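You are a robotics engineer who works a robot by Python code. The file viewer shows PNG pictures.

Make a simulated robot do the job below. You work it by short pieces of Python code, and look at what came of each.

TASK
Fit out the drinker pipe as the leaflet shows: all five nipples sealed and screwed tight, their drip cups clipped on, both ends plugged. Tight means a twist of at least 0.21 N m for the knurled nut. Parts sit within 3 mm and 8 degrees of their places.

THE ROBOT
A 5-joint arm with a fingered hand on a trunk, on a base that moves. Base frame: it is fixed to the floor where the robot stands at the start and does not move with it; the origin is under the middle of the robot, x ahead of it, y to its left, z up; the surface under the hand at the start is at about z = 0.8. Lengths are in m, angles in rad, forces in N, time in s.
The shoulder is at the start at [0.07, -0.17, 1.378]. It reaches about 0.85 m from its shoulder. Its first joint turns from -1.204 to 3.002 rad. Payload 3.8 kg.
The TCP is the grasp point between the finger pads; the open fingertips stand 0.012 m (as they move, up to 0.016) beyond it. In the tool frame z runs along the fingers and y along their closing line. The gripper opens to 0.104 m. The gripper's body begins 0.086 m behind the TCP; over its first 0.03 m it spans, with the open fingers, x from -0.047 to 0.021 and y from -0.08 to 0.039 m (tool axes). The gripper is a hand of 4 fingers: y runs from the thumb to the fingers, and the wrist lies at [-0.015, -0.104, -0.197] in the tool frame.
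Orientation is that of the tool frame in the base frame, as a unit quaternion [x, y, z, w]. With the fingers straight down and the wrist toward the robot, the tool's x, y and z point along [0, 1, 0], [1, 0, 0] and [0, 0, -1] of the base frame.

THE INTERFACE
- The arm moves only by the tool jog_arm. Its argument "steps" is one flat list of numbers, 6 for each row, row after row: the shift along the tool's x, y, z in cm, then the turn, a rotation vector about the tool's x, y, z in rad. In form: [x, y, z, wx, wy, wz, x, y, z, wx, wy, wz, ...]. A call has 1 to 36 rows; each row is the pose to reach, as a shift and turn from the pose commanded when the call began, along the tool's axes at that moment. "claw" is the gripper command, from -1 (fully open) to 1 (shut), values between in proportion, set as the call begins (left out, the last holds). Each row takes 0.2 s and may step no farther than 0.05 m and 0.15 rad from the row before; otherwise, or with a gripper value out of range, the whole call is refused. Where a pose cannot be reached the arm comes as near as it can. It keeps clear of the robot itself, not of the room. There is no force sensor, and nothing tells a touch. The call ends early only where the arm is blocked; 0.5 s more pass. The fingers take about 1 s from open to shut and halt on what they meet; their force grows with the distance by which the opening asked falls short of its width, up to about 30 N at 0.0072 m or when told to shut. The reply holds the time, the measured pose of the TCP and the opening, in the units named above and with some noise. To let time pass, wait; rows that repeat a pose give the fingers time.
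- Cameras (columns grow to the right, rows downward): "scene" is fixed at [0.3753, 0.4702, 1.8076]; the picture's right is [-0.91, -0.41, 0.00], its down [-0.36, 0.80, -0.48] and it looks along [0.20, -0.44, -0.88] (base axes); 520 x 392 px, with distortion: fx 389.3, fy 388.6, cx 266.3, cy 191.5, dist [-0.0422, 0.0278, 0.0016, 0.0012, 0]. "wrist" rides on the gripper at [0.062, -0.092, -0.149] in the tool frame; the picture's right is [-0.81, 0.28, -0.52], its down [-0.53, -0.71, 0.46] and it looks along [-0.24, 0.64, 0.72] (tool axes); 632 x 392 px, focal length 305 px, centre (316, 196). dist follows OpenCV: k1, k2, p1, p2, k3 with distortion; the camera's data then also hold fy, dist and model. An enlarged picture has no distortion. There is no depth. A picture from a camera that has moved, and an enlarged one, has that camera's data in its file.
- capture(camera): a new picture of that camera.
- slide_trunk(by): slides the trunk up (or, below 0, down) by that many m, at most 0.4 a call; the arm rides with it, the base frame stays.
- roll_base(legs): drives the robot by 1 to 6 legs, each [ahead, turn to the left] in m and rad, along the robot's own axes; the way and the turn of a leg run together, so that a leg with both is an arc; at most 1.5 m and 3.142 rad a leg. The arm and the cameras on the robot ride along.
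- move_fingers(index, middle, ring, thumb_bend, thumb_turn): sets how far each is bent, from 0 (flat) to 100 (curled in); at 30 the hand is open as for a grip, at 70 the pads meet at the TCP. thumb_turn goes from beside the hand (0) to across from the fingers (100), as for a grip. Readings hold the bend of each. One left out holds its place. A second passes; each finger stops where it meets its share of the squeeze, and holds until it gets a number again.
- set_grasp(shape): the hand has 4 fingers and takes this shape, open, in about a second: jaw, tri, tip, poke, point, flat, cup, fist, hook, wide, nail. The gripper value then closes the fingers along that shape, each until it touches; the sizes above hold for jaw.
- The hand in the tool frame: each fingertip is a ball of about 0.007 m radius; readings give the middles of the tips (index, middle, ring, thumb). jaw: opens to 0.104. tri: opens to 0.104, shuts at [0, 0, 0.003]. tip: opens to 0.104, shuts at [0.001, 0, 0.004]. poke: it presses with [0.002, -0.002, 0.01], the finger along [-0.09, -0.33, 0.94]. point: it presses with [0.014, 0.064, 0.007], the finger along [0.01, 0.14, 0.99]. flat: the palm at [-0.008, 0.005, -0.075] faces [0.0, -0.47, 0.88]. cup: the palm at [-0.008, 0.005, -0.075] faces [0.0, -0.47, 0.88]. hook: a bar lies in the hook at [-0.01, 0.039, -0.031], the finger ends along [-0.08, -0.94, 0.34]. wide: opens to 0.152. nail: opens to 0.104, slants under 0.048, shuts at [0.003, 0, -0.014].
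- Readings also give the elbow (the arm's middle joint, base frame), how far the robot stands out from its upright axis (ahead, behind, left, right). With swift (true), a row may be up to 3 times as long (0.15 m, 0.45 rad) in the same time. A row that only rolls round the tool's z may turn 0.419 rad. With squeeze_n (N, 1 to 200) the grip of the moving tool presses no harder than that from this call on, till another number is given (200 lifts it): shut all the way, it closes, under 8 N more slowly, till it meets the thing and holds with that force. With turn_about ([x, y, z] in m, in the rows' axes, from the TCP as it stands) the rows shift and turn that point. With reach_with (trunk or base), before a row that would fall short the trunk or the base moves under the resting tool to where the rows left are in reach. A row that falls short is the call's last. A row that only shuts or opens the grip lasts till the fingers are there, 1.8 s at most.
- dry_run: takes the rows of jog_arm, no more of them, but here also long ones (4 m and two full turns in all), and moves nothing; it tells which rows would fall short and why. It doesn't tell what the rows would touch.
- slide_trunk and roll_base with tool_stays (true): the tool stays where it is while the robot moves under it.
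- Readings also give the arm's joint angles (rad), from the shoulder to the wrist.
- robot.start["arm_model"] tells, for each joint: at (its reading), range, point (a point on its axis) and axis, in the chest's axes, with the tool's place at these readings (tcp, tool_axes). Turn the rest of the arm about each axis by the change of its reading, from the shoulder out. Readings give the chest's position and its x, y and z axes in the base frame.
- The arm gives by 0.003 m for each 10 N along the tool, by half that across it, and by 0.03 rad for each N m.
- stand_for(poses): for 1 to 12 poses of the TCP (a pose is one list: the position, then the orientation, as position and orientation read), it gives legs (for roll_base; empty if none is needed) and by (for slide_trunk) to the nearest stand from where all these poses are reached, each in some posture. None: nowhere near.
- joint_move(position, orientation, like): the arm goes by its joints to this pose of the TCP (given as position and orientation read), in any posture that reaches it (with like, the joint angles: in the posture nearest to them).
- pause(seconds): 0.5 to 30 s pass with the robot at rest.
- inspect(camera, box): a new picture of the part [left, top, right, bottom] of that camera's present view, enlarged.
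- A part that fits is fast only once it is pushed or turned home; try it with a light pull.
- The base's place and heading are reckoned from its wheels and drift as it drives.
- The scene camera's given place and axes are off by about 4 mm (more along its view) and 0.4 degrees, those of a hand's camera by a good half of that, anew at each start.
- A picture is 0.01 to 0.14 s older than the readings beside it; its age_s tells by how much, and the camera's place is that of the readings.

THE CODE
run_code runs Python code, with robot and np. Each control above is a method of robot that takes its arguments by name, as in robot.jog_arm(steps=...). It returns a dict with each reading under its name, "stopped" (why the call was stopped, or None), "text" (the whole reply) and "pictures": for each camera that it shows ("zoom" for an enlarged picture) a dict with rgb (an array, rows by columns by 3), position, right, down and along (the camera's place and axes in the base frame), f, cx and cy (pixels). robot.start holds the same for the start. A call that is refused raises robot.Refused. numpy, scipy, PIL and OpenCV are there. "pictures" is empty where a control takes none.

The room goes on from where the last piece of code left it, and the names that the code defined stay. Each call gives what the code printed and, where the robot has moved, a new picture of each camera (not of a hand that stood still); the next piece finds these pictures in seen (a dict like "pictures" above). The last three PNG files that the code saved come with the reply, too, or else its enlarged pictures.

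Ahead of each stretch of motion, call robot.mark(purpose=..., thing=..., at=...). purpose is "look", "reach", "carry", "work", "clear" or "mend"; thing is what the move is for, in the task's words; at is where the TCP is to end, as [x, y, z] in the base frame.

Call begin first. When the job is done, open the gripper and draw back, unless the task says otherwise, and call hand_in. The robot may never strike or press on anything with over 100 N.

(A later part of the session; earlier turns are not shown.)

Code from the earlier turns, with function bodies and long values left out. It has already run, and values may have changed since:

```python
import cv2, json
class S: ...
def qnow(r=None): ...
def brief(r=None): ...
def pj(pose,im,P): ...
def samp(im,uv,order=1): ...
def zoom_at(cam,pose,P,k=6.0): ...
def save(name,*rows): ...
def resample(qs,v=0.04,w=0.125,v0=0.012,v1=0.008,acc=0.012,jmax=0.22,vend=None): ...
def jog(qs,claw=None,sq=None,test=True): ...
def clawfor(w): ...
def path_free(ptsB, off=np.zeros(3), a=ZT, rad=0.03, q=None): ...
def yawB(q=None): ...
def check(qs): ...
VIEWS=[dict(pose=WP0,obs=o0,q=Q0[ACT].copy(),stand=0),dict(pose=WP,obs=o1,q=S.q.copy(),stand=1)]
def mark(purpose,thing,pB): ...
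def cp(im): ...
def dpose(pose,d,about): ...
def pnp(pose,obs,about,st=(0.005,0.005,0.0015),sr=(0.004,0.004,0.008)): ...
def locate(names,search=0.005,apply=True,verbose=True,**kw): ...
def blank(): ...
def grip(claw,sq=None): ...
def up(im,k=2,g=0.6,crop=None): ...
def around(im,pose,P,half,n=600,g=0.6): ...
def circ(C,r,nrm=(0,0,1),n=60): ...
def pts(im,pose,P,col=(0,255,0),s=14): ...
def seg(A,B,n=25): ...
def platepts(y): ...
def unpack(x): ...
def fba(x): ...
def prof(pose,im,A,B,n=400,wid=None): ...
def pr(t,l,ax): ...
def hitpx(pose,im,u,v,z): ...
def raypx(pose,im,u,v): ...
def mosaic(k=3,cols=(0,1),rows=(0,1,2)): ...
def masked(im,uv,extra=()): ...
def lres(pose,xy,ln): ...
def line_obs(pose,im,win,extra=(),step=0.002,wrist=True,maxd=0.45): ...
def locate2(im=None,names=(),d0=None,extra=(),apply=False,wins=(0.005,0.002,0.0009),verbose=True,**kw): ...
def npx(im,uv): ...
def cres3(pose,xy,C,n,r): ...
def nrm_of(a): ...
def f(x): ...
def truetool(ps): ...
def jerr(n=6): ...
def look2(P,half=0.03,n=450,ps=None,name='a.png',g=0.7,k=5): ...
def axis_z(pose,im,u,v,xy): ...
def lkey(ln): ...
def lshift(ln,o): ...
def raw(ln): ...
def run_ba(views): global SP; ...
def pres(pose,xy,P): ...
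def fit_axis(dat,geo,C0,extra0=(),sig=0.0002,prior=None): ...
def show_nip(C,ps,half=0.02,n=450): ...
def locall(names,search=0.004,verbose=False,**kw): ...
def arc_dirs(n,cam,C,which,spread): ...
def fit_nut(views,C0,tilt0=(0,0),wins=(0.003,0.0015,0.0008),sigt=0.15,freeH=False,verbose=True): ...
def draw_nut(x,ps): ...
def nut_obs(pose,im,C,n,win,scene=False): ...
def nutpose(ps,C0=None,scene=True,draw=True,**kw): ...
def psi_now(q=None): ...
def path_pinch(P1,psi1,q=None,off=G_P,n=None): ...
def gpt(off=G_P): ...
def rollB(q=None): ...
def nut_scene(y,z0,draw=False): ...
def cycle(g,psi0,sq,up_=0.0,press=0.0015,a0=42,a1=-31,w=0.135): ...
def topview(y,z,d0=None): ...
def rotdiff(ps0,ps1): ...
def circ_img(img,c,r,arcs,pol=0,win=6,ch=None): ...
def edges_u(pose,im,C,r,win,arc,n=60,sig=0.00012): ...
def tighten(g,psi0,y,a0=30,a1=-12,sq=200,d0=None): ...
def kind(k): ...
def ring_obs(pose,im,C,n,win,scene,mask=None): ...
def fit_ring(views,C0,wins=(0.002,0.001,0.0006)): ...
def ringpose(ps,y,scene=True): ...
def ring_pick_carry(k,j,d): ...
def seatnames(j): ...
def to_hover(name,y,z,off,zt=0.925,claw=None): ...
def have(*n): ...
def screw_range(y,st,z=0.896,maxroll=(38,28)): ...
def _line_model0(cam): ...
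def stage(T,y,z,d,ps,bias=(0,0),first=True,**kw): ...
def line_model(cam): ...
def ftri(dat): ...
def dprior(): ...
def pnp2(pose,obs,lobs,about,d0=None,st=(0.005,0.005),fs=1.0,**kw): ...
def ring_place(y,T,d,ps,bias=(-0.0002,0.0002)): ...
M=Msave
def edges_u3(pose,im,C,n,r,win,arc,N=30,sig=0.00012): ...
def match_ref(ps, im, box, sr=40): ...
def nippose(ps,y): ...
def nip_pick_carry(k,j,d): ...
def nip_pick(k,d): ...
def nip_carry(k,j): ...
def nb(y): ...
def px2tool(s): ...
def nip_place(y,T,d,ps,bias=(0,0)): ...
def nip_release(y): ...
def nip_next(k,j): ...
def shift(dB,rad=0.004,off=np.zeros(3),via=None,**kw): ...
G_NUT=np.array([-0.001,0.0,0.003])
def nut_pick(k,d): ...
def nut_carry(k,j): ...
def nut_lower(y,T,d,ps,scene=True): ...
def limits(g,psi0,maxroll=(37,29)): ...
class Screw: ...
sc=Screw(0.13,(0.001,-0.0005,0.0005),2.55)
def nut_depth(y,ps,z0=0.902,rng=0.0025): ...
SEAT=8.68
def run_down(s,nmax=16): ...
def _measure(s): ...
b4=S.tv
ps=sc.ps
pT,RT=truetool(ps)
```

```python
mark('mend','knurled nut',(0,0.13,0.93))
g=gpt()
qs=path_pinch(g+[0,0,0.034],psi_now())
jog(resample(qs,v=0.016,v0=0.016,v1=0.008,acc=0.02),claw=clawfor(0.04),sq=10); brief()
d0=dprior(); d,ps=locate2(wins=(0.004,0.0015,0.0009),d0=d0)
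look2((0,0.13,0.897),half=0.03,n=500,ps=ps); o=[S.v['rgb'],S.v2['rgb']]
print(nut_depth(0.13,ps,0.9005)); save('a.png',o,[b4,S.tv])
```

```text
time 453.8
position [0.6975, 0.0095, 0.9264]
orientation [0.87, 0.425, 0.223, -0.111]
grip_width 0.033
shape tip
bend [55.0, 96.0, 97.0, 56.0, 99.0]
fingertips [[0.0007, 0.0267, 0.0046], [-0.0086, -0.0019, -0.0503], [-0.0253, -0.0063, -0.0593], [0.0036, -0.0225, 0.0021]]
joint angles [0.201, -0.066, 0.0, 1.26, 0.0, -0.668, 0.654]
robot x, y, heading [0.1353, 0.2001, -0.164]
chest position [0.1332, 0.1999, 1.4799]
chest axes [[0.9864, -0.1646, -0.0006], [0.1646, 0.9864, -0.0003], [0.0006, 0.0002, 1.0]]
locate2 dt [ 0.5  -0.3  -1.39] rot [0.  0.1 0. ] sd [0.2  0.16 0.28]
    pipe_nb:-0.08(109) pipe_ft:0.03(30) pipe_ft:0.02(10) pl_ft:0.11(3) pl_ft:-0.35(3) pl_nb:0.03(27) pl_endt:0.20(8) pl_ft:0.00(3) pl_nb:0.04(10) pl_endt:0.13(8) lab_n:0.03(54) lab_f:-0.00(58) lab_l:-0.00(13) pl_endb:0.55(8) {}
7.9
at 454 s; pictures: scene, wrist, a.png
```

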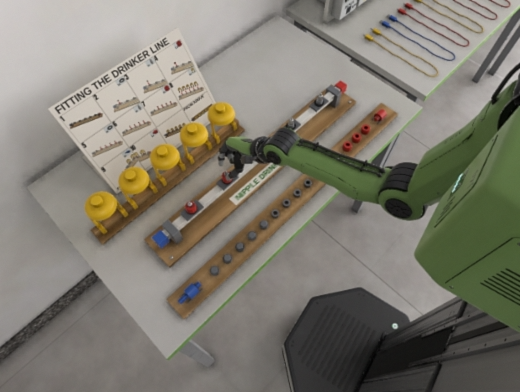

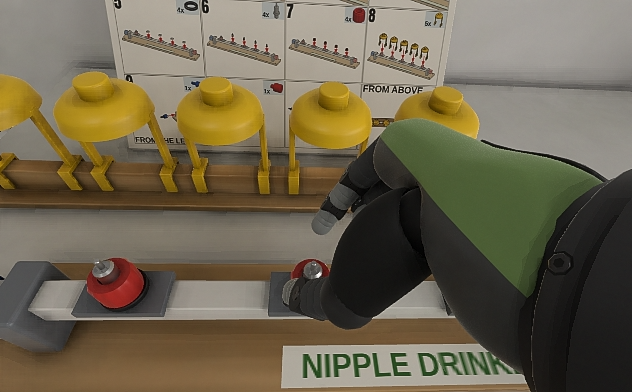

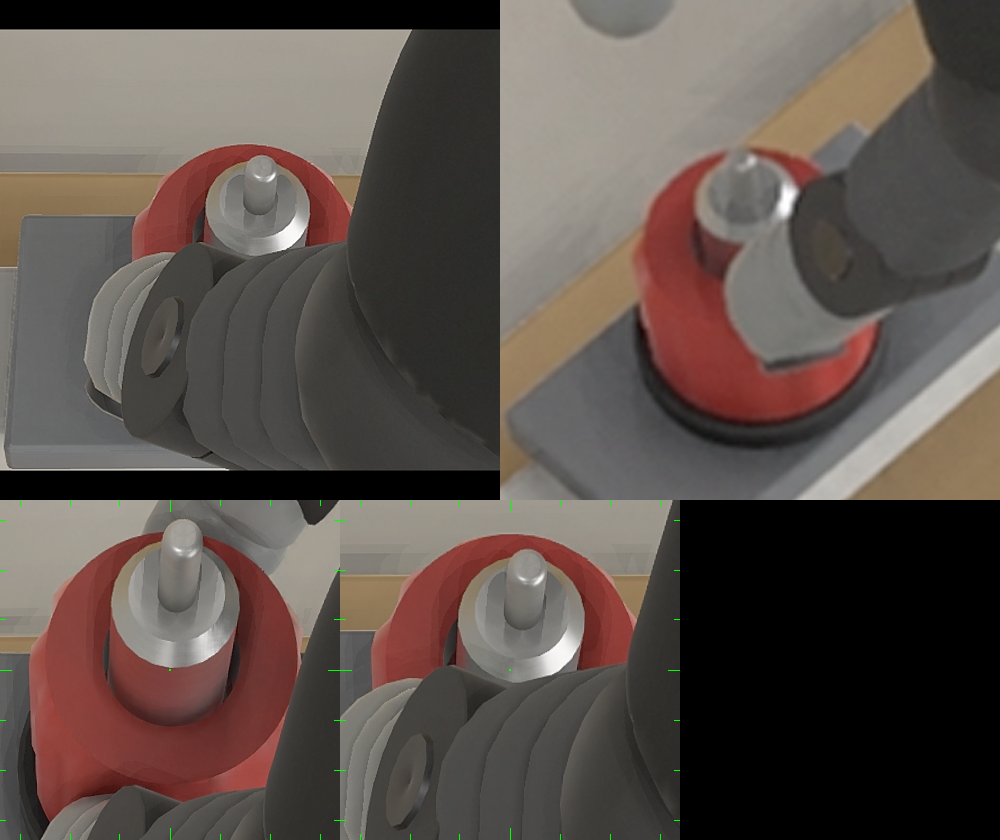

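```python
def nut_next(k,j,scene=True):
    yk=M['nut%d'%k][0][1]
    mark('reach','knurled nut',(-0.15,yk,0.825)); g=gpt(G_NUT)
    up_=path_pinch(gpt()+[0,0,max(0.002,0.935-gpt()[2])],psi_now())
    q2=path_free([(g[0]-0.03,g[1]+(yk-g[1])*0.1,0.96),(-0.15,yk,0.925),(-0.15,yk,0.872)],off=G_NUT,rad=[0.025,0.03],q=up_[-1])
    qs=np.vstack([up_,q2[1:]]); print('margin',round(check(qs),2)); jog(resample(qs,v0=0.006),claw=clawfor(0.045)); print('yaw',round(yawB(),1),S.r['fingertips'])
    d,ps=locall(have('nut%d'%k,'nut%d'%(k+1),'nut%d'%(k+2)))
    nut_pick(k,d); nut_carry(k,j)
    d0=dprior(); d,ps=locate2(wins=(0.004,0.0015,0.0009),d0=d0,verbose=False); x=nutpose(ps,scene=scene); pT,RT=truetool(ps); T=RT.T@(x[:3]-pT); print('in tool',T)
    return d,ps,T,x
d,ps,T,x=nut_next(3,3)
```

```text
margin 0.09
yaw -27.6 [[-0.0001, 0.0293, 0.0041], [-0.0084, -0.0043, -0.0476], [-0.0251, -0.0072, -0.0553], [-0.0001, -0.0296, 0.0031]]
locall dt [ 2.03 -0.64  0.06] rot [-0.02  0.05  0.03] sd [0.08 0.15 0.22] {'nut3': 0.02} lines 0.26
locall dt [0.18 0.44 0.64] rot [ 0.03  0.19 -0.16] sd [0.13 0.16 0.24] {'nut3': 0.02} lines 0.14
to nut [-0.2 -0.4 -0.4]
width 0.0238 bend [61.0, 96.0, 99.0, 61.0, 100.0] tips [[0.0009, 0.0175, 0.0036], [-0.0079, -0.0042, -0.0529], [-0.0245, -0.0072, -0.0601], [-0.0002, -0.0186, 0.003]]
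margin 0.27
0.0237 yaw 1.1
locate2 dt [-1.    0.78 -1.05] rot [ 0.24  0.06 -0.09] sd [0.2  0.18 0.19]
nut top [-0.0001  0.0011  0.9487] tilt [-0.1 -0.6] H 0.0219 sd [0.16 0.12 0.27] [('hole', 72), ('bot', 20), ('hole', 72), ('bot', 22)]
in tool [-0.0006  0.0009 -0.0048]
at 463 s; pictures: scene, wrist, a.png
```

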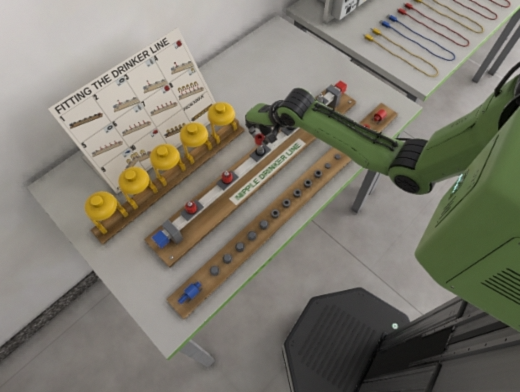

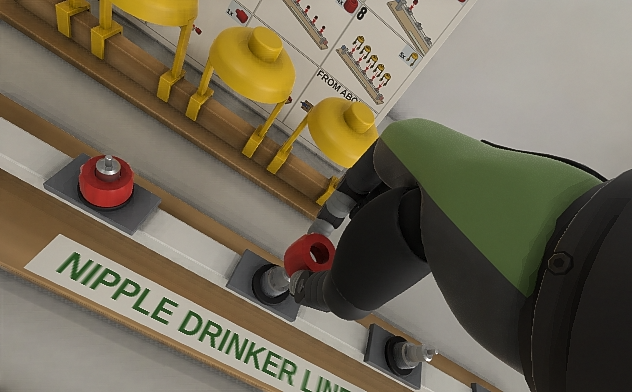

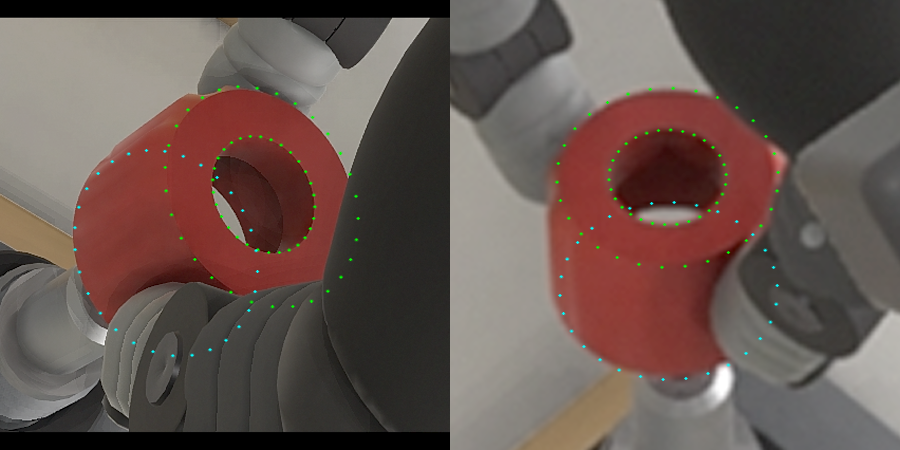

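```python
dfree=d[:3].copy()
def nut_lower(y,T,d,ps,scene=True):
    d,ps,C=stage(T,y,0.9185,d,ps,v=0.01,v0=0.004,v1=0.004,bias=(0,0.0001)); S.dfree=d[:3].copy()
    assert np.abs(C[:2]-[0,y]).max()<0.002
    d,ps,C=stage(T,y,0.9042,d,ps,first=False,v=0.004,v0=0.002,v1=0.002); jerr(1)
    dep=nut_depth(y,ps,0.9065); print('depth',dep); return d,ps,dep
def start_nut(y,T,d,ps):
    d,ps,dep=nut_lower(y,T,d,ps); assert 2.0<dep<3.2
    s=Screw(y,S.dfree,dep); s.off=(d-dprior())[:2]; s.first()
    for i in range(3): s.stroke(10,press=0.0012)
    s.show(); return s
sc3=start_nut(0.0,T,d,ps)
```

```text
locate2 dt [-0.42  1.23 -0.67] rot [ 0.27 -0.1  -0.02] sd [0.16 0.16 0.18]
   part at [  0.6   0.6 918.9]
locate2 dt [0.18 2.05 0.73] rot [ 0.07 -0.02 -0.27] sd [0.15 0.11 0.18]
   part at [  0.6   0.8 905.6]
q [ 0.2398  0.1056  1.2126 -0.815   0.1713] err mrad [ 3.2 -0.6  0.4 -4.   4.7]
depth 1.99
Traceback (most recent call last):
  File "code110", line 13, in <module>
    sc3=start_nut(0.0,T,d,ps)
  File "code110", line 9, in start_nut
    d,ps,dep=nut_lower(y,T,d,ps); assert 2.0<dep<3.2
                                         ^^^^^^^^^^^
AssertionError
at 466 s; pictures: scene, wrist, 1533_zoom.png, 1534_zoom.png, 1535_zoom.png
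```

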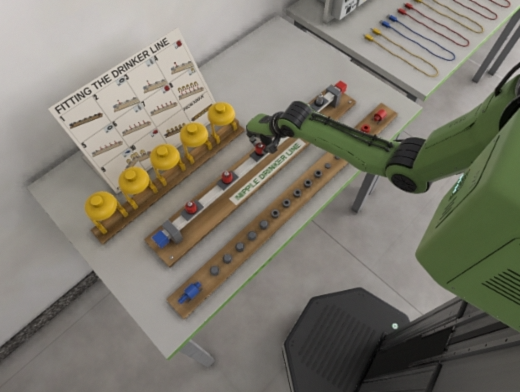

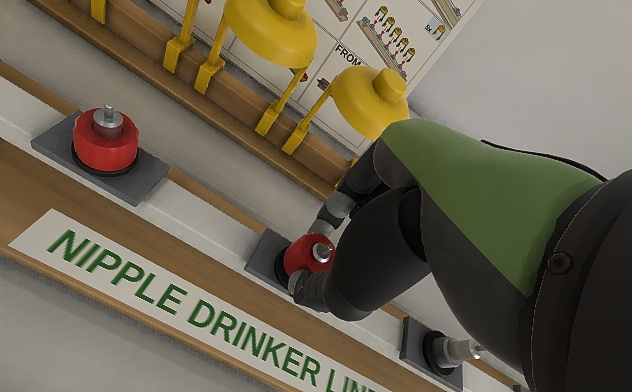

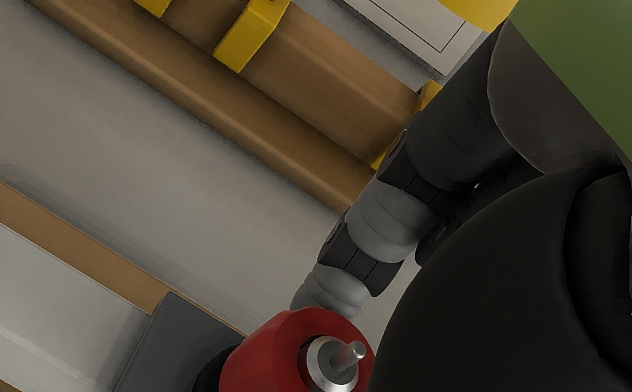

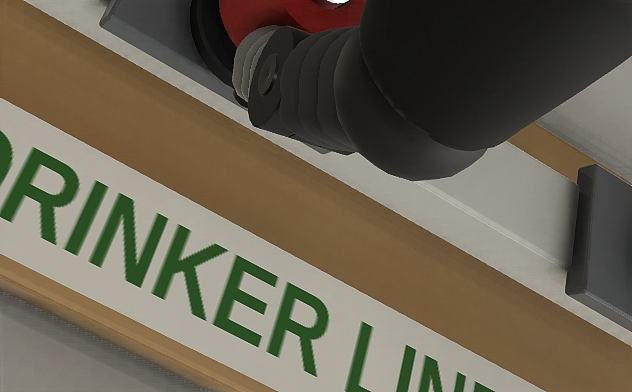

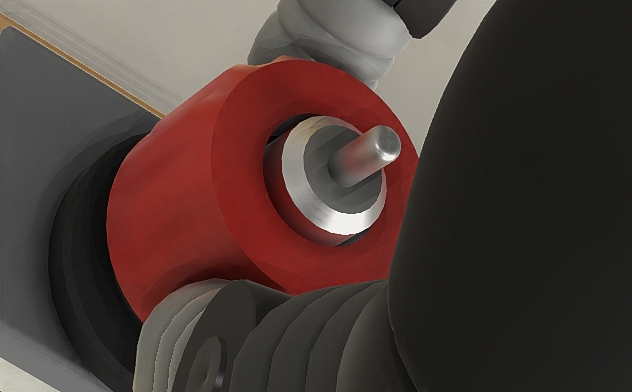

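```python
def nut_abs(y,ps,z0):
    a=zoom_at('wrist',ps,(0,y,0.903),k=6); w=ps[1]-np.array([0,y,0.9]); t0_=np.arctan2(w[1],w[0])
    def D_(a0,a1,n): th=np.linspace(t0_+a0,t0_+a1,n); return np.stack([np.cos(th),np.sin(th),0*th],1)
    side=np.array([-np.sin(t0_),np.cos(t0_),0]); Cs=np.array([np.r_[0,y,z]+side*s_ for z in np.arange(z0-0.0025,z0+0.0025,0.0001) for s_ in np.arange(-0.001,0.0011,0.0002)])
    def sc_(D,r):
        V=[samp(a,pj(ps,a,Cs[:,None]+D*(r+s_))) for s_ in (-0.00015,0.00015)]; return np.nanmean(np.minimum(np.linalg.norm(V[0]-V[1],axis=2),14),1)
    return Cs[(sc_(D_(-1.2,1.2,30),0.00675)+2*sc_(D_(-3.1,3.1,70),0.01245)).argmax()][2]
def _measure(s):
    d0=dprior(); d0[:2]+=getattr(s,'off',s.df[:2])
    d,ps=locate2(wins=(0.004,0.0015,0.0009),d0=d0,verbose=False); s.ps=ps; s.d=d
    s.off=0.5*getattr(s,'off',(d-dprior())[:2])+0.5*(d-dprior())[:2]
    z0=0.909-s.dep*1e-3-0.0002
    n=nut_depth(s.y,ps,z0); na=(0.909-nut_abs(s.y,ps,z0))*1e3
    try: ns=(0.909-nut_scene(s.y,z0)[0])*1e3
    except Exception: ns=np.nan
    prev=getattr(s,'rel',n); s.rel=n; gain=n-prev; s.dep=0.5*(n+na); s.ims.append(cv2.resize(S.tv,(220,220),interpolation=cv2.INTER_AREA)); s.last=S.tv
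    print('   t',S.r['time'],'turned',s.tot,'depth rel %.2f abs %.2f scene %.2f'%(n,na,ns),'gain',round(gain,2),'w',S.r['grip_width'],'jerr',np.round((qnow()-S.q)*1e3),'tips x',S.r['fingertips'][0][0],S.r['fingertips'][3][0]); return gain
Screw.measure=_measure
_l2=locate2
import io,contextlib
def quiet(f,*a,**k):
    with contextlib.redirect_stdout(io.StringIO()): return f(*a,**k)
def start2(y,d,dep):
    s=Screw(y,S.dfree,2.55); s.rel=dep; s.off=(d-dprior())[:2]; s.first()
    for i in range(3): s.stroke(10,press=0.0012)
    s.show(); return s
d=VIEWS[-1]['d']; ps=VIEWS[-1]['pose']; print('abs',909-nut_abs(0,ps,0.9065)*1e3,'scene',909-nut_scene(0,0.9065)[0]*1e3)
sc3=start2(0.0,d,1.99)
```

```text
abs 3.900000000000091 scene 2.776020266384421
stroke 44 -32 about yaw 1.6
locate2 dt [-0.74  1.01 -0.32] rot [-0.23  0.1   0.46] sd [0.2  0.32 0.38]
   t 467.7 turned 32 depth rel 1.95 abs 3.55 scene 2.87 gain -0.04 w 0.0246 jerr [ 4. -0.  1. -7. -6.] tips x 0.0004 0.0009
locate2 dt [-0.54 -0.02 -1.48] rot [-0.06  0.25  0.2 ] sd [0.19 0.31 0.38]
   t 476.0 turned 108 depth rel 2.41 abs 3.55 scene 3.32 gain 0.46 w 0.024 jerr [ 6. -0. -4. -7. -1.] tips x 0.0004 0.0001
locate2 dt [-0.52  0.81 -0.55] rot [ 0.03  0.08 -0.04] sd [0.19 0.32 0.38]
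   t 484.4 turned 184 depth rel 2.74 abs 4.18 scene 3.94 gain 0.33 w 0.0221 jerr [ 3. -0. -0. -6. -1.] tips x 0.0002 0.0011
locate2 dt [-0.76  1.61 -0.78] rot [-0.02  0.17  0.25] sd [0.2  0.27 0.39]
   t 492.7 turned 260 depth rel 3.15 abs 4.96 scene 4.54 gain 0.41 w 0.0243 jerr [ 5. -2. -1. -8. -2.] tips x 0.0007 -0.0002
at 493 s; pictures: scene, wrist, a.png
```

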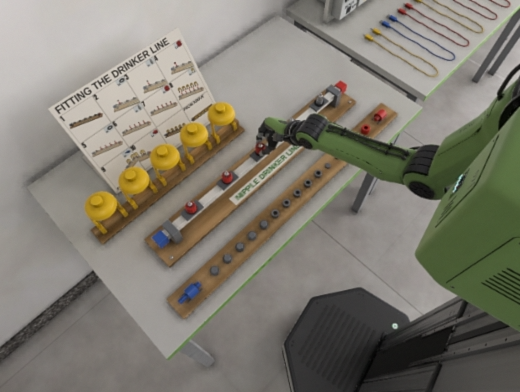

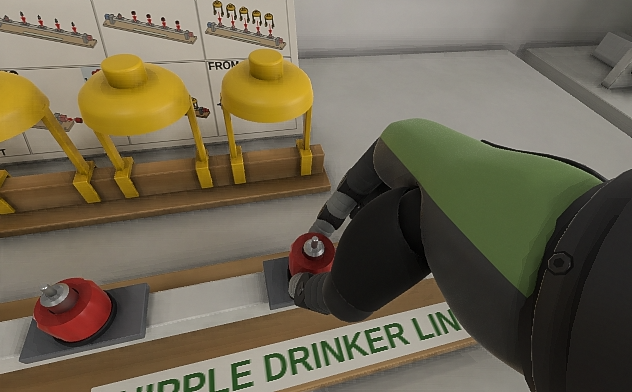

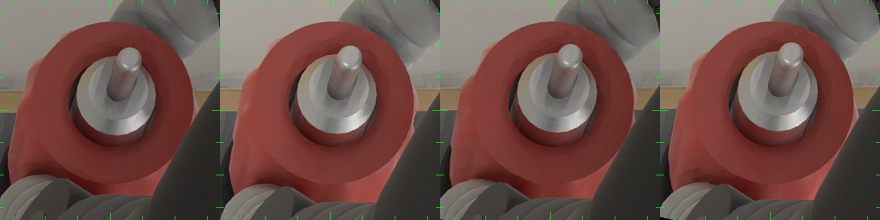

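```python
def _measure(s):
    d0=dprior(); d0[:2]+=getattr(s,'off',s.df[:2])
    d,ps=quiet(locate2,wins=(0.004,0.0015,0.0009),d0=d0,verbose=False); s.ps=ps; s.d=d
    s.off=0.5*getattr(s,'off',(d-dprior())[:2])+0.5*(d-dprior())[:2]
    z0=0.909-s.rel*1e-3-0.0003
    n=nut_depth(s.y,ps,z0,rng=0.0015)
    try: ns=(0.909-nut_scene(s.y,0.909-s.dep*1e-3-0.0003)[0])*1e3
    except Exception: ns=np.nan
    gain=n-s.rel; s.rel=n; s.dep=2.55+n-s.rel0; s.ims.append(cv2.resize(S.tv,(220,220),interpolation=cv2.INTER_AREA)); s.last=S.tv
    print('t',S.r['time'],'turned',s.tot,'travel %.2f gain %.2f scene %.2f'%(n-s.rel0,gain,ns),'d',np.round(d[:3]*1e3,1),'w',S.r['grip_width'],'x',S.r['fingertips'][0][0],S.r['fingertips'][3][0]); return gain
Screw.measure=_measure
def run_down(s,nmax=16):
    for i in range(nmax):
        full=(s.a0-s.a1)*0.92; rem=(2.55+6.1-s.dep)*180
        if rem<full+8: break
        gain=s.stroke(11 if s.dep<6.3 else 14,press=0.0004)
        if not(0.1<gain<0.8): print('odd gain'); s.show(); return False
    s.show(); print('remaining deg',round((2.55+6.1-s.dep)*180)); return True
sc3.rel0=1.97; sc3.dep=2.55+sc3.rel-sc3.rel0
run_down(sc3)
```

```text
t 500.7 turned 336 travel 1.41 gain 0.23 scene 4.90 d [-0.9  1.6 -1.9] w 0.0217 x 0.0003 0.0003
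t 509.3 turned 412 travel 1.97 gain 0.56 scene 5.16 d [-1.2  1.7 -1.3] w 0.0235 x 0.0012 -0.0006
t 517.5 turned 488 travel 2.20 gain 0.23 scene 5.49 d [-0.7  0.9 -1.8] w 0.0218 x -0.0003 0.0012
t 526.0 turned 564 travel 2.68 gain 0.48 scene 5.83 d [-0.7  1.2 -1.6] w 0.0209 x -0.0001 0.0
t 534.5 turned 640 travel 3.00 gain 0.32 scene 6.40 d [-1.3  1.3 -1. ] w 0.0223 x 0.0003 -0.0001
t 542.4 turned 716 travel 3.36 gain 0.36 scene 6.59 d [-0.4  1.6 -2. ] w 0.0231 x 0.0003 -0.0001
t 551.0 turned 792 travel 3.78 gain 0.42 scene 6.94 d [-0.8  0.5 -1.1] w 0.0219 x -0.0001 -0.0002
t 559.3 turned 868 travel 4.16 gain 0.38 scene 7.36 d [-1.   0.8 -1.2] w 0.0227 x -0.0002 -0.001
t 567.6 turned 944 travel 4.31 gain 0.15 scene 8.05 d [-0.4  1.7 -2.6] w 0.023 x -0.0003 0.0006
t 575.9 turned 1020 travel 4.96 gain 0.65 scene 8.20 d [-1.2  0.4 -1.5] w 0.02 x -0.0003 -0.0001
t 584.3 turned 1096 travel 5.22 gain 0.26 scene 8.63 d [-0.9  1.7 -1.7] w 0.0195 x 0.0003 -0.0004
t 592.8 turned 1172 travel 5.66 gain 0.44 scene 9.08 d [-0.8  0.9 -1.8] w 0.0198 x 0.0008 -0.0002
t 601.5 turned 1248 travel 5.87 gain 0.21 scene 9.21 d [-0.6  2.6 -2.1] w 0.0209 x -0.0008 -0.0036
remaining deg 41
at 602 s; pictures: scene, wrist, a.png
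```

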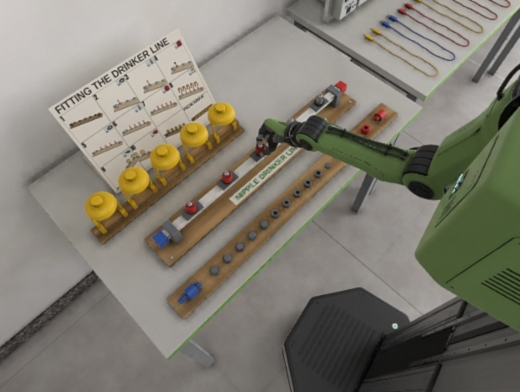

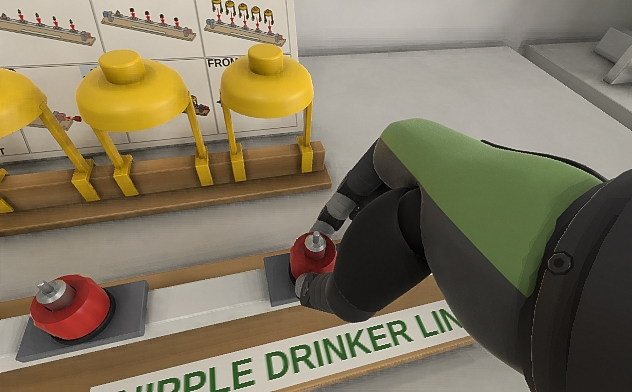

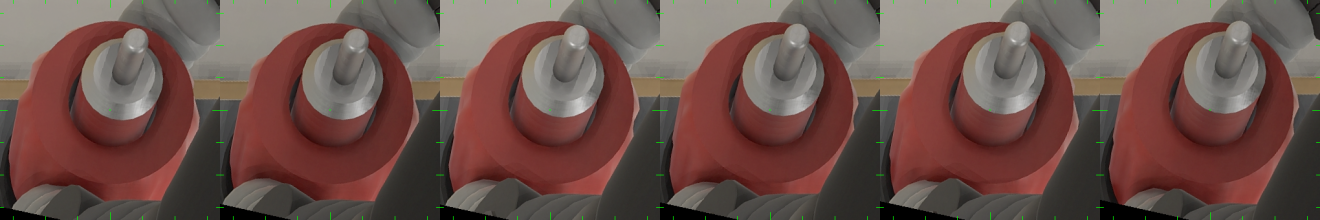

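```python
mark('clear','knurled nut',(0,0,0.94)); grip(clawfor(0.038))
print('rel',nut_depth(0.0,quiet(locate2,wins=(0.004,0.0015,0.0009),d0=dprior(),verbose=False)[1],0.909-sc3.rel*1e-3))
d,ps,T,x=nut_next(4,4,scene=False)
```

```text
width 0.0367 bend [54.0, 94.0, 95.0, 56.0, 100.0] tips [[-0.0005, 0.0254, 0.0035], [-0.009, -0.0032, -0.048], [-0.025, -0.0074, -0.0556], [0.0003, -0.0262, 0.0032]]
rel 7.79
margin 0.3
yaw -36.6 [[0.0001, 0.0283, 0.0039], [-0.009, -0.0035, -0.0465], [-0.024, -0.0068, -0.055], [-0.0005, -0.0301, 0.0029]]
locall dt [-0.13  0.49 -1.26] rot [-0.04  0.17 -0.09] sd [0.09 0.17 0.22] {'nut4': 0.03} lines 0.17
locall dt [-0.96 -0.07  0.35] rot [-0.04  0.33 -0.15] sd [0.11 0.16 0.23] {'nut4': 0.04} lines 0.07
to nut [ 1.   0.1 -0.2]
width 0.0221 bend [62.0, 96.0, 98.0, 60.0, 100.0] tips [[0.0002, 0.0163, 0.0043], [-0.0091, -0.004, -0.0519], [-0.0247, -0.0067, -0.0601], [0.0003, -0.02, 0.0034]]
margin 0.49
0.0219 yaw -19.5
locate2 dt [-1.41 -0.22  0.28] rot [-0.05  0.27 -0.17] sd [0.21 0.21 0.32]
nut top [-0.0024 -0.1293  0.95  ] tilt [-1.5 -0.3] H 0.022 sd [0.16 0.24 0.39] [('hole', 65), ('bot', 21)]
in tool [-0.0005 -0.0013 -0.0047]
at 612 s; pictures: scene, wrist, a.png
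```

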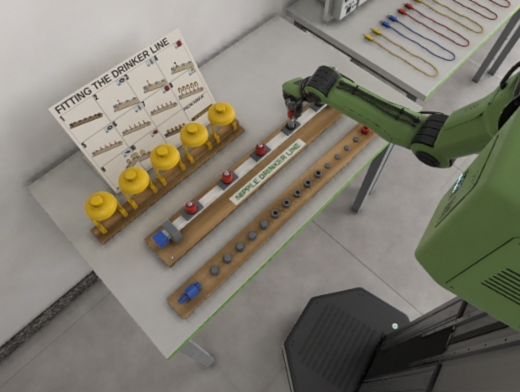

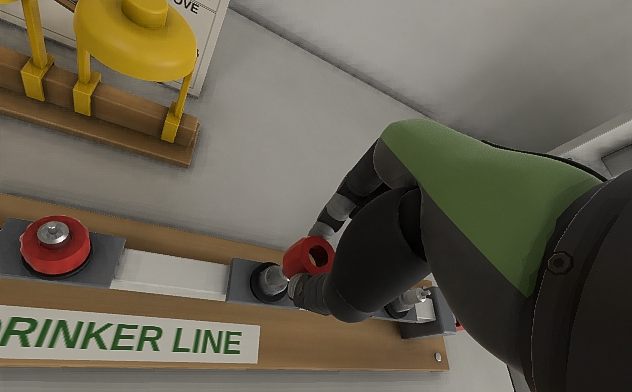

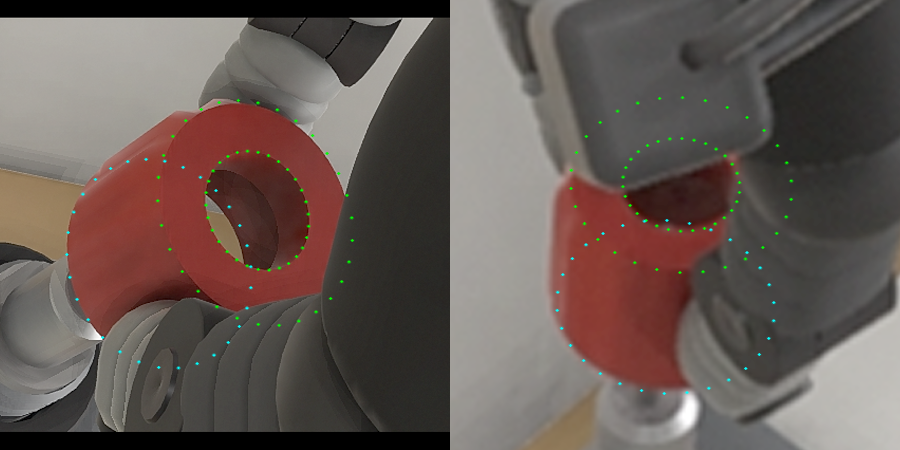

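```python
def start_nut(y,T,d,ps):
    d,ps,dep=nut_lower(y,T,d,ps); blank(); assert 1.4<dep<3.7
    s=Screw(y,S.dfree,2.55); s.rel=s.rel0=dep; s.off=(d-dprior())[:2]; s.first()
    s.rel0=s.rel-0.08; s.dep=2.63
    for i in range(3): s.stroke(10,press=0.0012)
    s.show(); return s
sc4=start_nut(-0.13,T,d,ps)
```

```text
locate2 dt [0.14 0.58 1.44] rot [ 0.09  0.11 -0.23] sd [0.2  0.13 0.34]
   part at [  1.5   0.9 919.7]
locate2 dt [0.17 1.6  3.29] rot [ 0.08 -0.06  0.02] sd [0.17 0.19 0.36]
   part at [  0.   1. 906.]
q [ 0.2154  0.3066  1.1739 -0.8183  0.5124] err mrad [ 4.6 -1.6  4.1 -8.7 -1.4]
depth 3.33
stroke 52 -26 about yaw -17.2
t 616.0 turned 26 travel 0.27 gain 0.27 scene 3.00 d [0.2 0.1 3.1] w 0.0225 x 0.0002 0.0004
t 624.5 turned 104 travel 0.35 gain 0.27 scene 3.33 d [-0.8  0.5  0.5] w 0.0231 x 0.0005 0.0006
t 632.8 turned 182 travel 0.78 gain 0.43 scene 3.72 d [-0.8  0.5  1. ] w 0.0224 x -0.0005 0.0001
t 641.1 turned 260 travel 1.10 gain 0.32 scene 3.99 d [-1.   1.   1.4] w 0.0218 x 0.0006 -0.0001
at 641 s; pictures: scene, wrist, a.png
```

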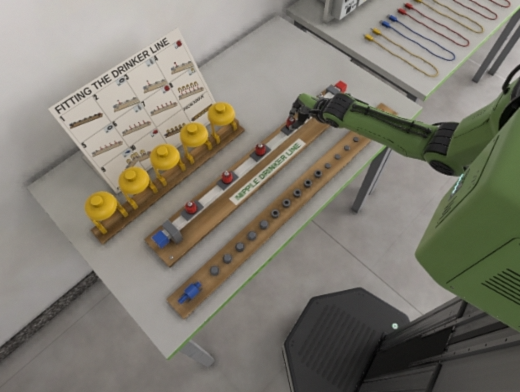

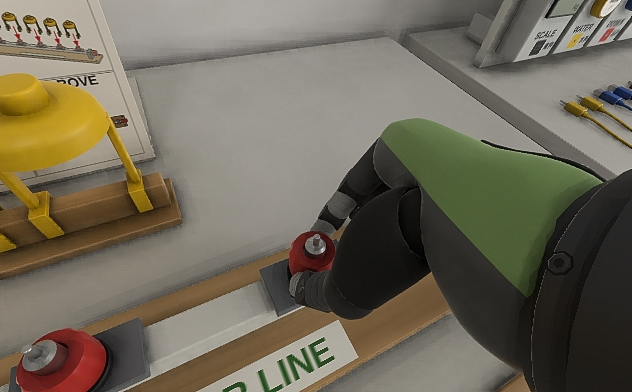

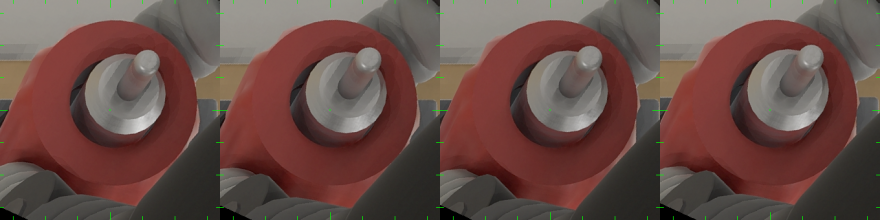

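```python
def run_down(s,nmax=16,seat=6.0):
    for i in range(nmax):
        full=(s.a0-s.a1)*0.9; rem=(2.55+seat-s.dep)*180
        if rem<full-5: break
        gain=s.stroke(11 if s.dep<6.3 else 13,press=0.0004)
        if abs(S.r['fingertips'][3][0])>0.0025: print('thumb bent aside: at the seat'); break
        if not(0.05<gain<0.8): print('odd gain'); s.show(); return False
    s.show(); print('remaining deg',round((2.55+seat-s.dep)*180)); return True
run_down(sc4)
```

```text
t 649.7 turned 338 travel 1.52 gain 0.42 scene 4.61 d [-1.4  0.7  1. ] w 0.0225 x 0.0005 0.0002
t 658.1 turned 416 travel 1.88 gain 0.36 scene 4.70 d [-0.9  0.9  1.3] w 0.0225 x -0.0006 -0.0003
t 666.6 turned 494 travel 2.29 gain 0.41 scene 5.14 d [-0.7 -0.   0.2] w 0.0215 x -0.0002 0.0001
t 675.5 turned 572 travel 2.56 gain 0.27 scene 5.70 d [-0.6  0.4  0.6] w 0.0226 x 0.0002 -0.0001
t 684.1 turned 650 travel 3.09 gain 0.53 scene 6.03 d [-1.1  0.9  1.7] w 0.0192 x -0.0003 -0.0007
t 692.8 turned 728 travel 3.36 gain 0.27 scene 6.27 d [-0.3  0.6  0.5] w 0.0222 x 0.0 0.0014
t 701.5 turned 806 travel 3.78 gain 0.42 scene 6.76 d [-0.2  0.3  0.3] w 0.0226 x 0.0001 -0.0006
t 710.0 turned 884 travel 4.14 gain 0.36 scene 7.17 d [-1.   0.9  0.5] w 0.0226 x 0.0012 -0.0002
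t 718.6 turned 962 travel 4.57 gain 0.43 scene 7.63 d [-0.4 -0.1  0.5] w 0.0209 x 0.0 0.0004
t 727.1 turned 1040 travel 4.91 gain 0.34 scene 8.04 d [-1.1  1.   0.7] w 0.024 x -0.0003 0.0005
t 735.2 turned 1118 travel 5.32 gain 0.41 scene 8.22 d [-1.   0.5  0.4] w 0.0221 x 0.0005 0.0001
t 743.7 turned 1196 travel 4.63 gain -0.69 scene 8.82 d [-0.4  0.9 -0.3] w 0.024 x 0.0003 -0.0004
odd gain
at 744 s; pictures: scene, wrist, a.png
```

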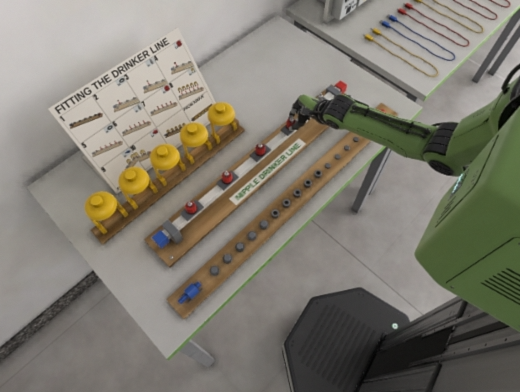

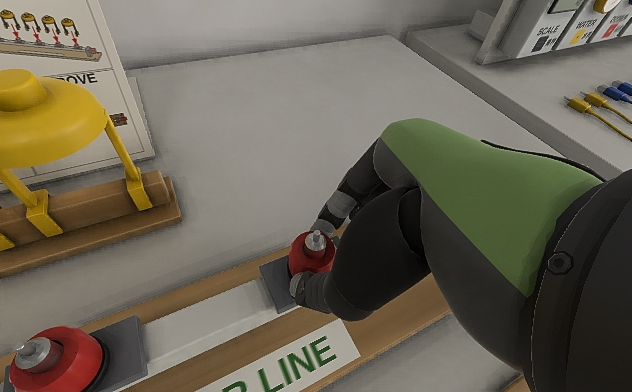

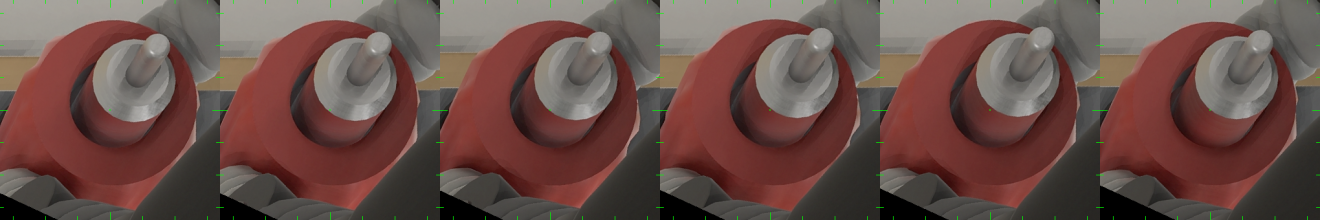

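```python
sc4.rel=sc4.rel0+5.7; sc4.dep=2.55+5.7
sc4.stroke(13,press=0.0003,a0=sc4.a1+52); sc4.show(3)
```

```text
t 750.2 turned 1248 travel 4.10 gain -1.60 scene 9.04 d [0.4 0.9 0.7] w 0.0196 x 0.0 -0.0023
at 750 s; pictures: scene, wrist, a.png
```

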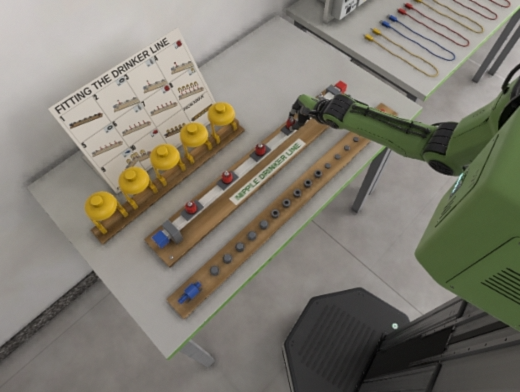

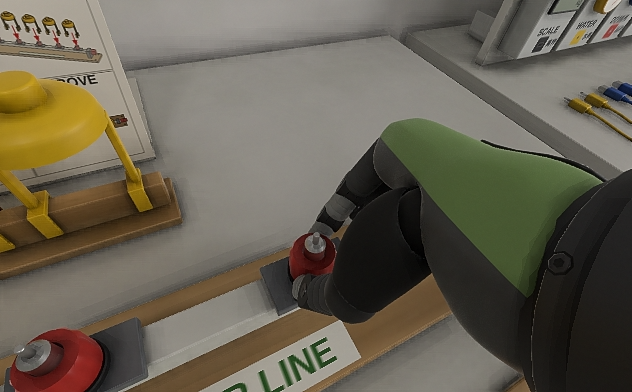

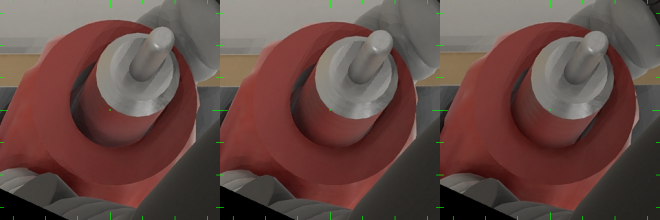

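```python
mark('clear','knurled nut',(0,-0.13,0.94)); grip(clawfor(0.038))
d,ps,T,x=nut_next(5,5,scene=False)
```

```text
width 0.0402 bend [55.0, 93.0, 95.0, 54.0, 100.0] tips [[0.0001, 0.0263, 0.0037], [-0.0085, -0.0044, -0.0478], [-0.0248, -0.0067, -0.0568], [-0.0011, -0.0266, 0.0032]]
margin 0.5
yaw -49.1 [[-0.0005, 0.0286, 0.0044], [-0.0091, -0.0044, -0.0474], [-0.0248, -0.0067, -0.0568], [-0.0002, -0.0304, 0.0024]]
locall dt [0.91 0.47 0.81] rot [-0.1   0.18 -0.43] sd [0.1  0.17 0.21] {'nut5': 0.03} lines 0.39
locall dt [-1.17  0.61 -0.1 ] rot [ 0.05  0.33 -0.28] sd [0.1  0.22 0.28] {'nut5': 0.04} lines 0.01
to nut [ 1.2 -0.6  0.3]
width 0.0225 bend [62.0, 96.0, 98.0, 61.0, 100.0] tips [[0.001, 0.0166, 0.0035], [-0.0099, -0.004, -0.0518], [-0.0253, -0.0073, -0.0598], [0.001, -0.0198, 0.0038]]
margin 0.67
0.0224 yaw -42.3
locate2 dt [-1.28  1.31 -0.62] rot [ 0.29 -0.15 -0.08] sd [0.19 0.22 0.41]
nut top [-0.0012 -0.2578  0.9506] tilt [-2.6 -0.1] H 0.022 sd [0.07 0.27 0.37] [('hole', 72), ('bot', 21)]
in tool [-0.0003 -0.0006 -0.0062]
at 761 s; pictures: scene, wrist, a.png
```

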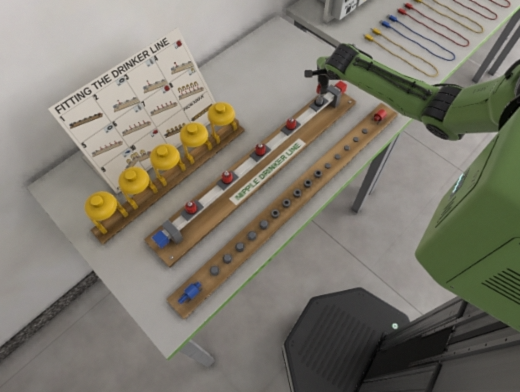

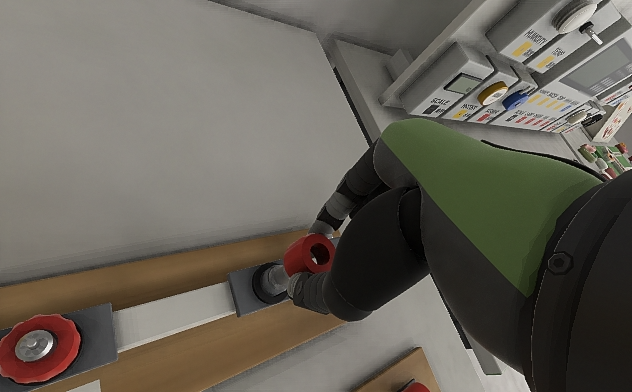

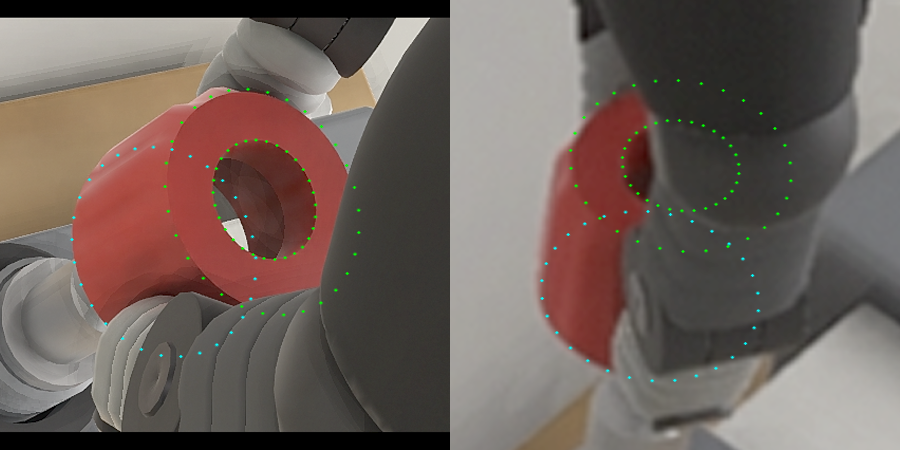

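```python
pT,RT=truetool(ps); T=T+0.0013*np.array([-0.33,0.49,0.81])+RT.T@np.array([0.0004,0,0])
sc5=start_nut(-0.26,T,d,ps)
```

```text
locate2 dt [-1.2   0.92 -1.48] rot [ 0.31  0.01 -0.14] sd [0.16 0.18 0.38]
   part at [  0.1  -0.3 917.6]
locate2 dt [-0.77  0.01 -0.47] rot [ 0.17  0.03 -0.12] sd [0.15 0.16 0.37]
   part at [  0.4  -0.9 905.2]
q [ 0.2727  0.4742  0.9717 -0.8014  0.8199] err mrad [ 5.3 -1.2 -4.7 -4.6  0.1]
depth 3.07
stroke 59 -20 about yaw -37.5
t 764.9 turned 20 travel 0.03 gain 0.03 scene 2.77 d [-1.3  0.1 -0.7] w 0.0215 x 0.001 -0.0014
t 773.4 turned 99 travel 0.48 gain 0.40 scene 3.17 d [-1.   0.7 -0.2] w 0.0232 x 0.0 0.0004
t 781.9 turned 178 travel 0.89 gain 0.41 scene 3.72 d [-1.9 -0.2 -1. ] w 0.0237 x 0.0007 0.0
t 790.4 turned 257 travel 1.24 gain 0.35 scene 4.02 d [-2.2 -0.1 -0.6] w 0.0212 x -0.0005 -0.0006
at 790 s; pictures: scene, wrist, a.png
```

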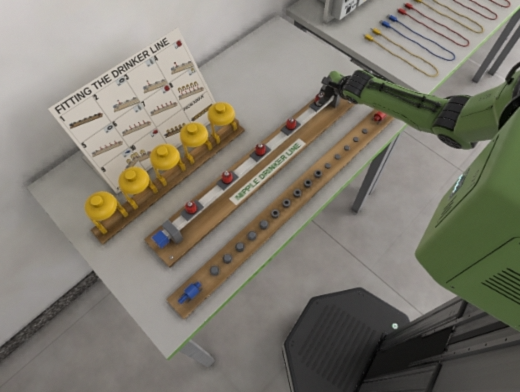

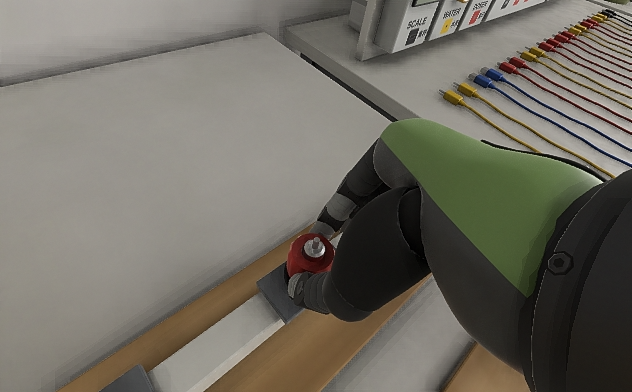

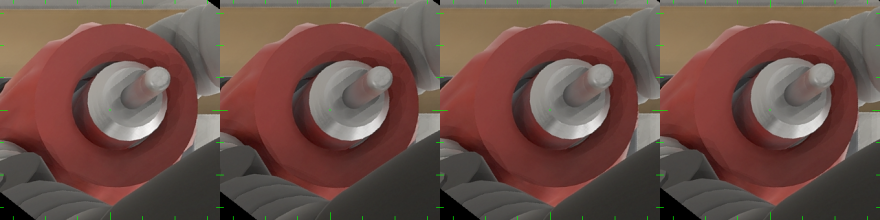

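```python
run_down(sc5)
```

```text
t 799.0 turned 336 travel 1.68 gain 0.44 scene 4.36 d [-1.6  0.2 -0.7] w 0.0208 x 0.0005 -0.0012
t 807.3 turned 415 travel 1.96 gain 0.28 scene 4.73 d [-1.8 -0.  -0.9] w 0.0224 x -0.0003 0.0001
t 815.9 turned 494 travel 2.40 gain 0.44 scene 5.37 d [-2.1  0.2 -1. ] w 0.0221 x 0.0001 -0.0005
t 823.9 turned 573 travel 2.92 gain 0.52 scene 5.83 d [-2.7 -0.2 -0.8] w 0.0227 x -0.0001 -0.0006
t 832.5 turned 652 travel 3.23 gain 0.31 scene 6.11 d [-1.7  0.5 -1. ] w 0.0229 x -0.0004 -0.0006
t 841.1 turned 731 travel 3.66 gain 0.43 scene 6.56 d [-1.5 -0.2 -0.6] w 0.0189 x 0.002 -0.0007
t 849.9 turned 810 travel 4.00 gain 0.34 scene 7.02 d [-2.   0.5 -0.4] w 0.0225 x 0.0009 -0.0002
t 858.4 turned 889 travel 4.39 gain 0.39 scene 7.29 d [-3.   0.5 -1.1] w 0.0219 x 0.0006 -0.0005
t 867.0 turned 968 travel 4.95 gain 0.56 scene 7.96 d [-1.5  0.2  0.1] w 0.0217 x -0.0003 -0.001
t 875.6 turned 1047 travel 5.32 gain 0.37 scene 8.10 d [-2.4  0.7 -0.2] w 0.0234 x 0.0013 -0.0016
t 884.1 turned 1126 travel 5.73 gain 0.41 scene 8.64 d [-1.7  1.   0. ] w 0.024 x -0.0007 -0.0019
remaining deg 49
at 884 s; pictures: scene, wrist, a.png
```

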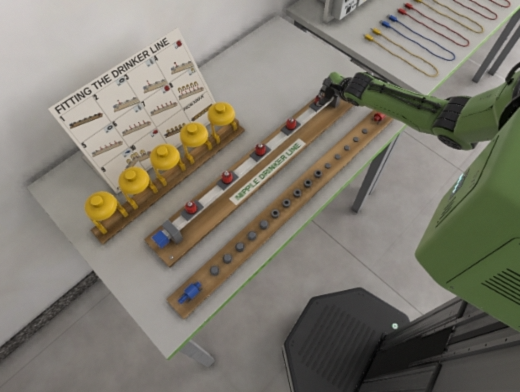

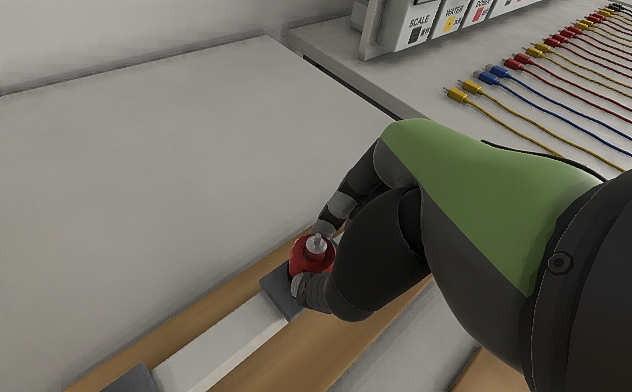

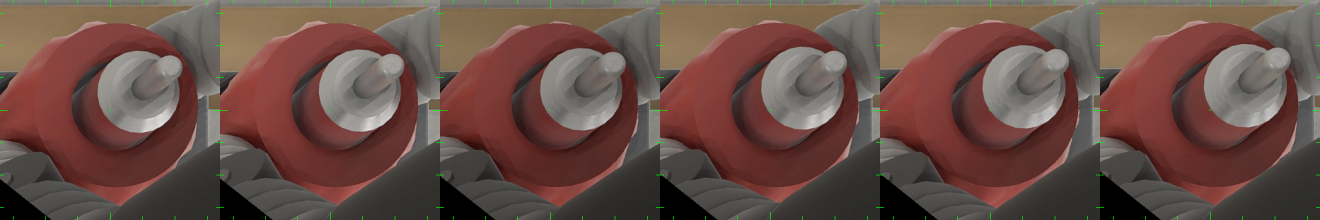

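```python
sc5.stroke(13,press=0.0003,a0=sc5.a1+56); sc5.show(3)
```

```text
t 891.9 turned 1182 travel 6.03 gain 0.30 scene 8.73 d [-1.3 -0.  -0.3] w 0.0232 x 0.0004 -0.0007
at 892 s; pictures: scene, wrist, a.png
```

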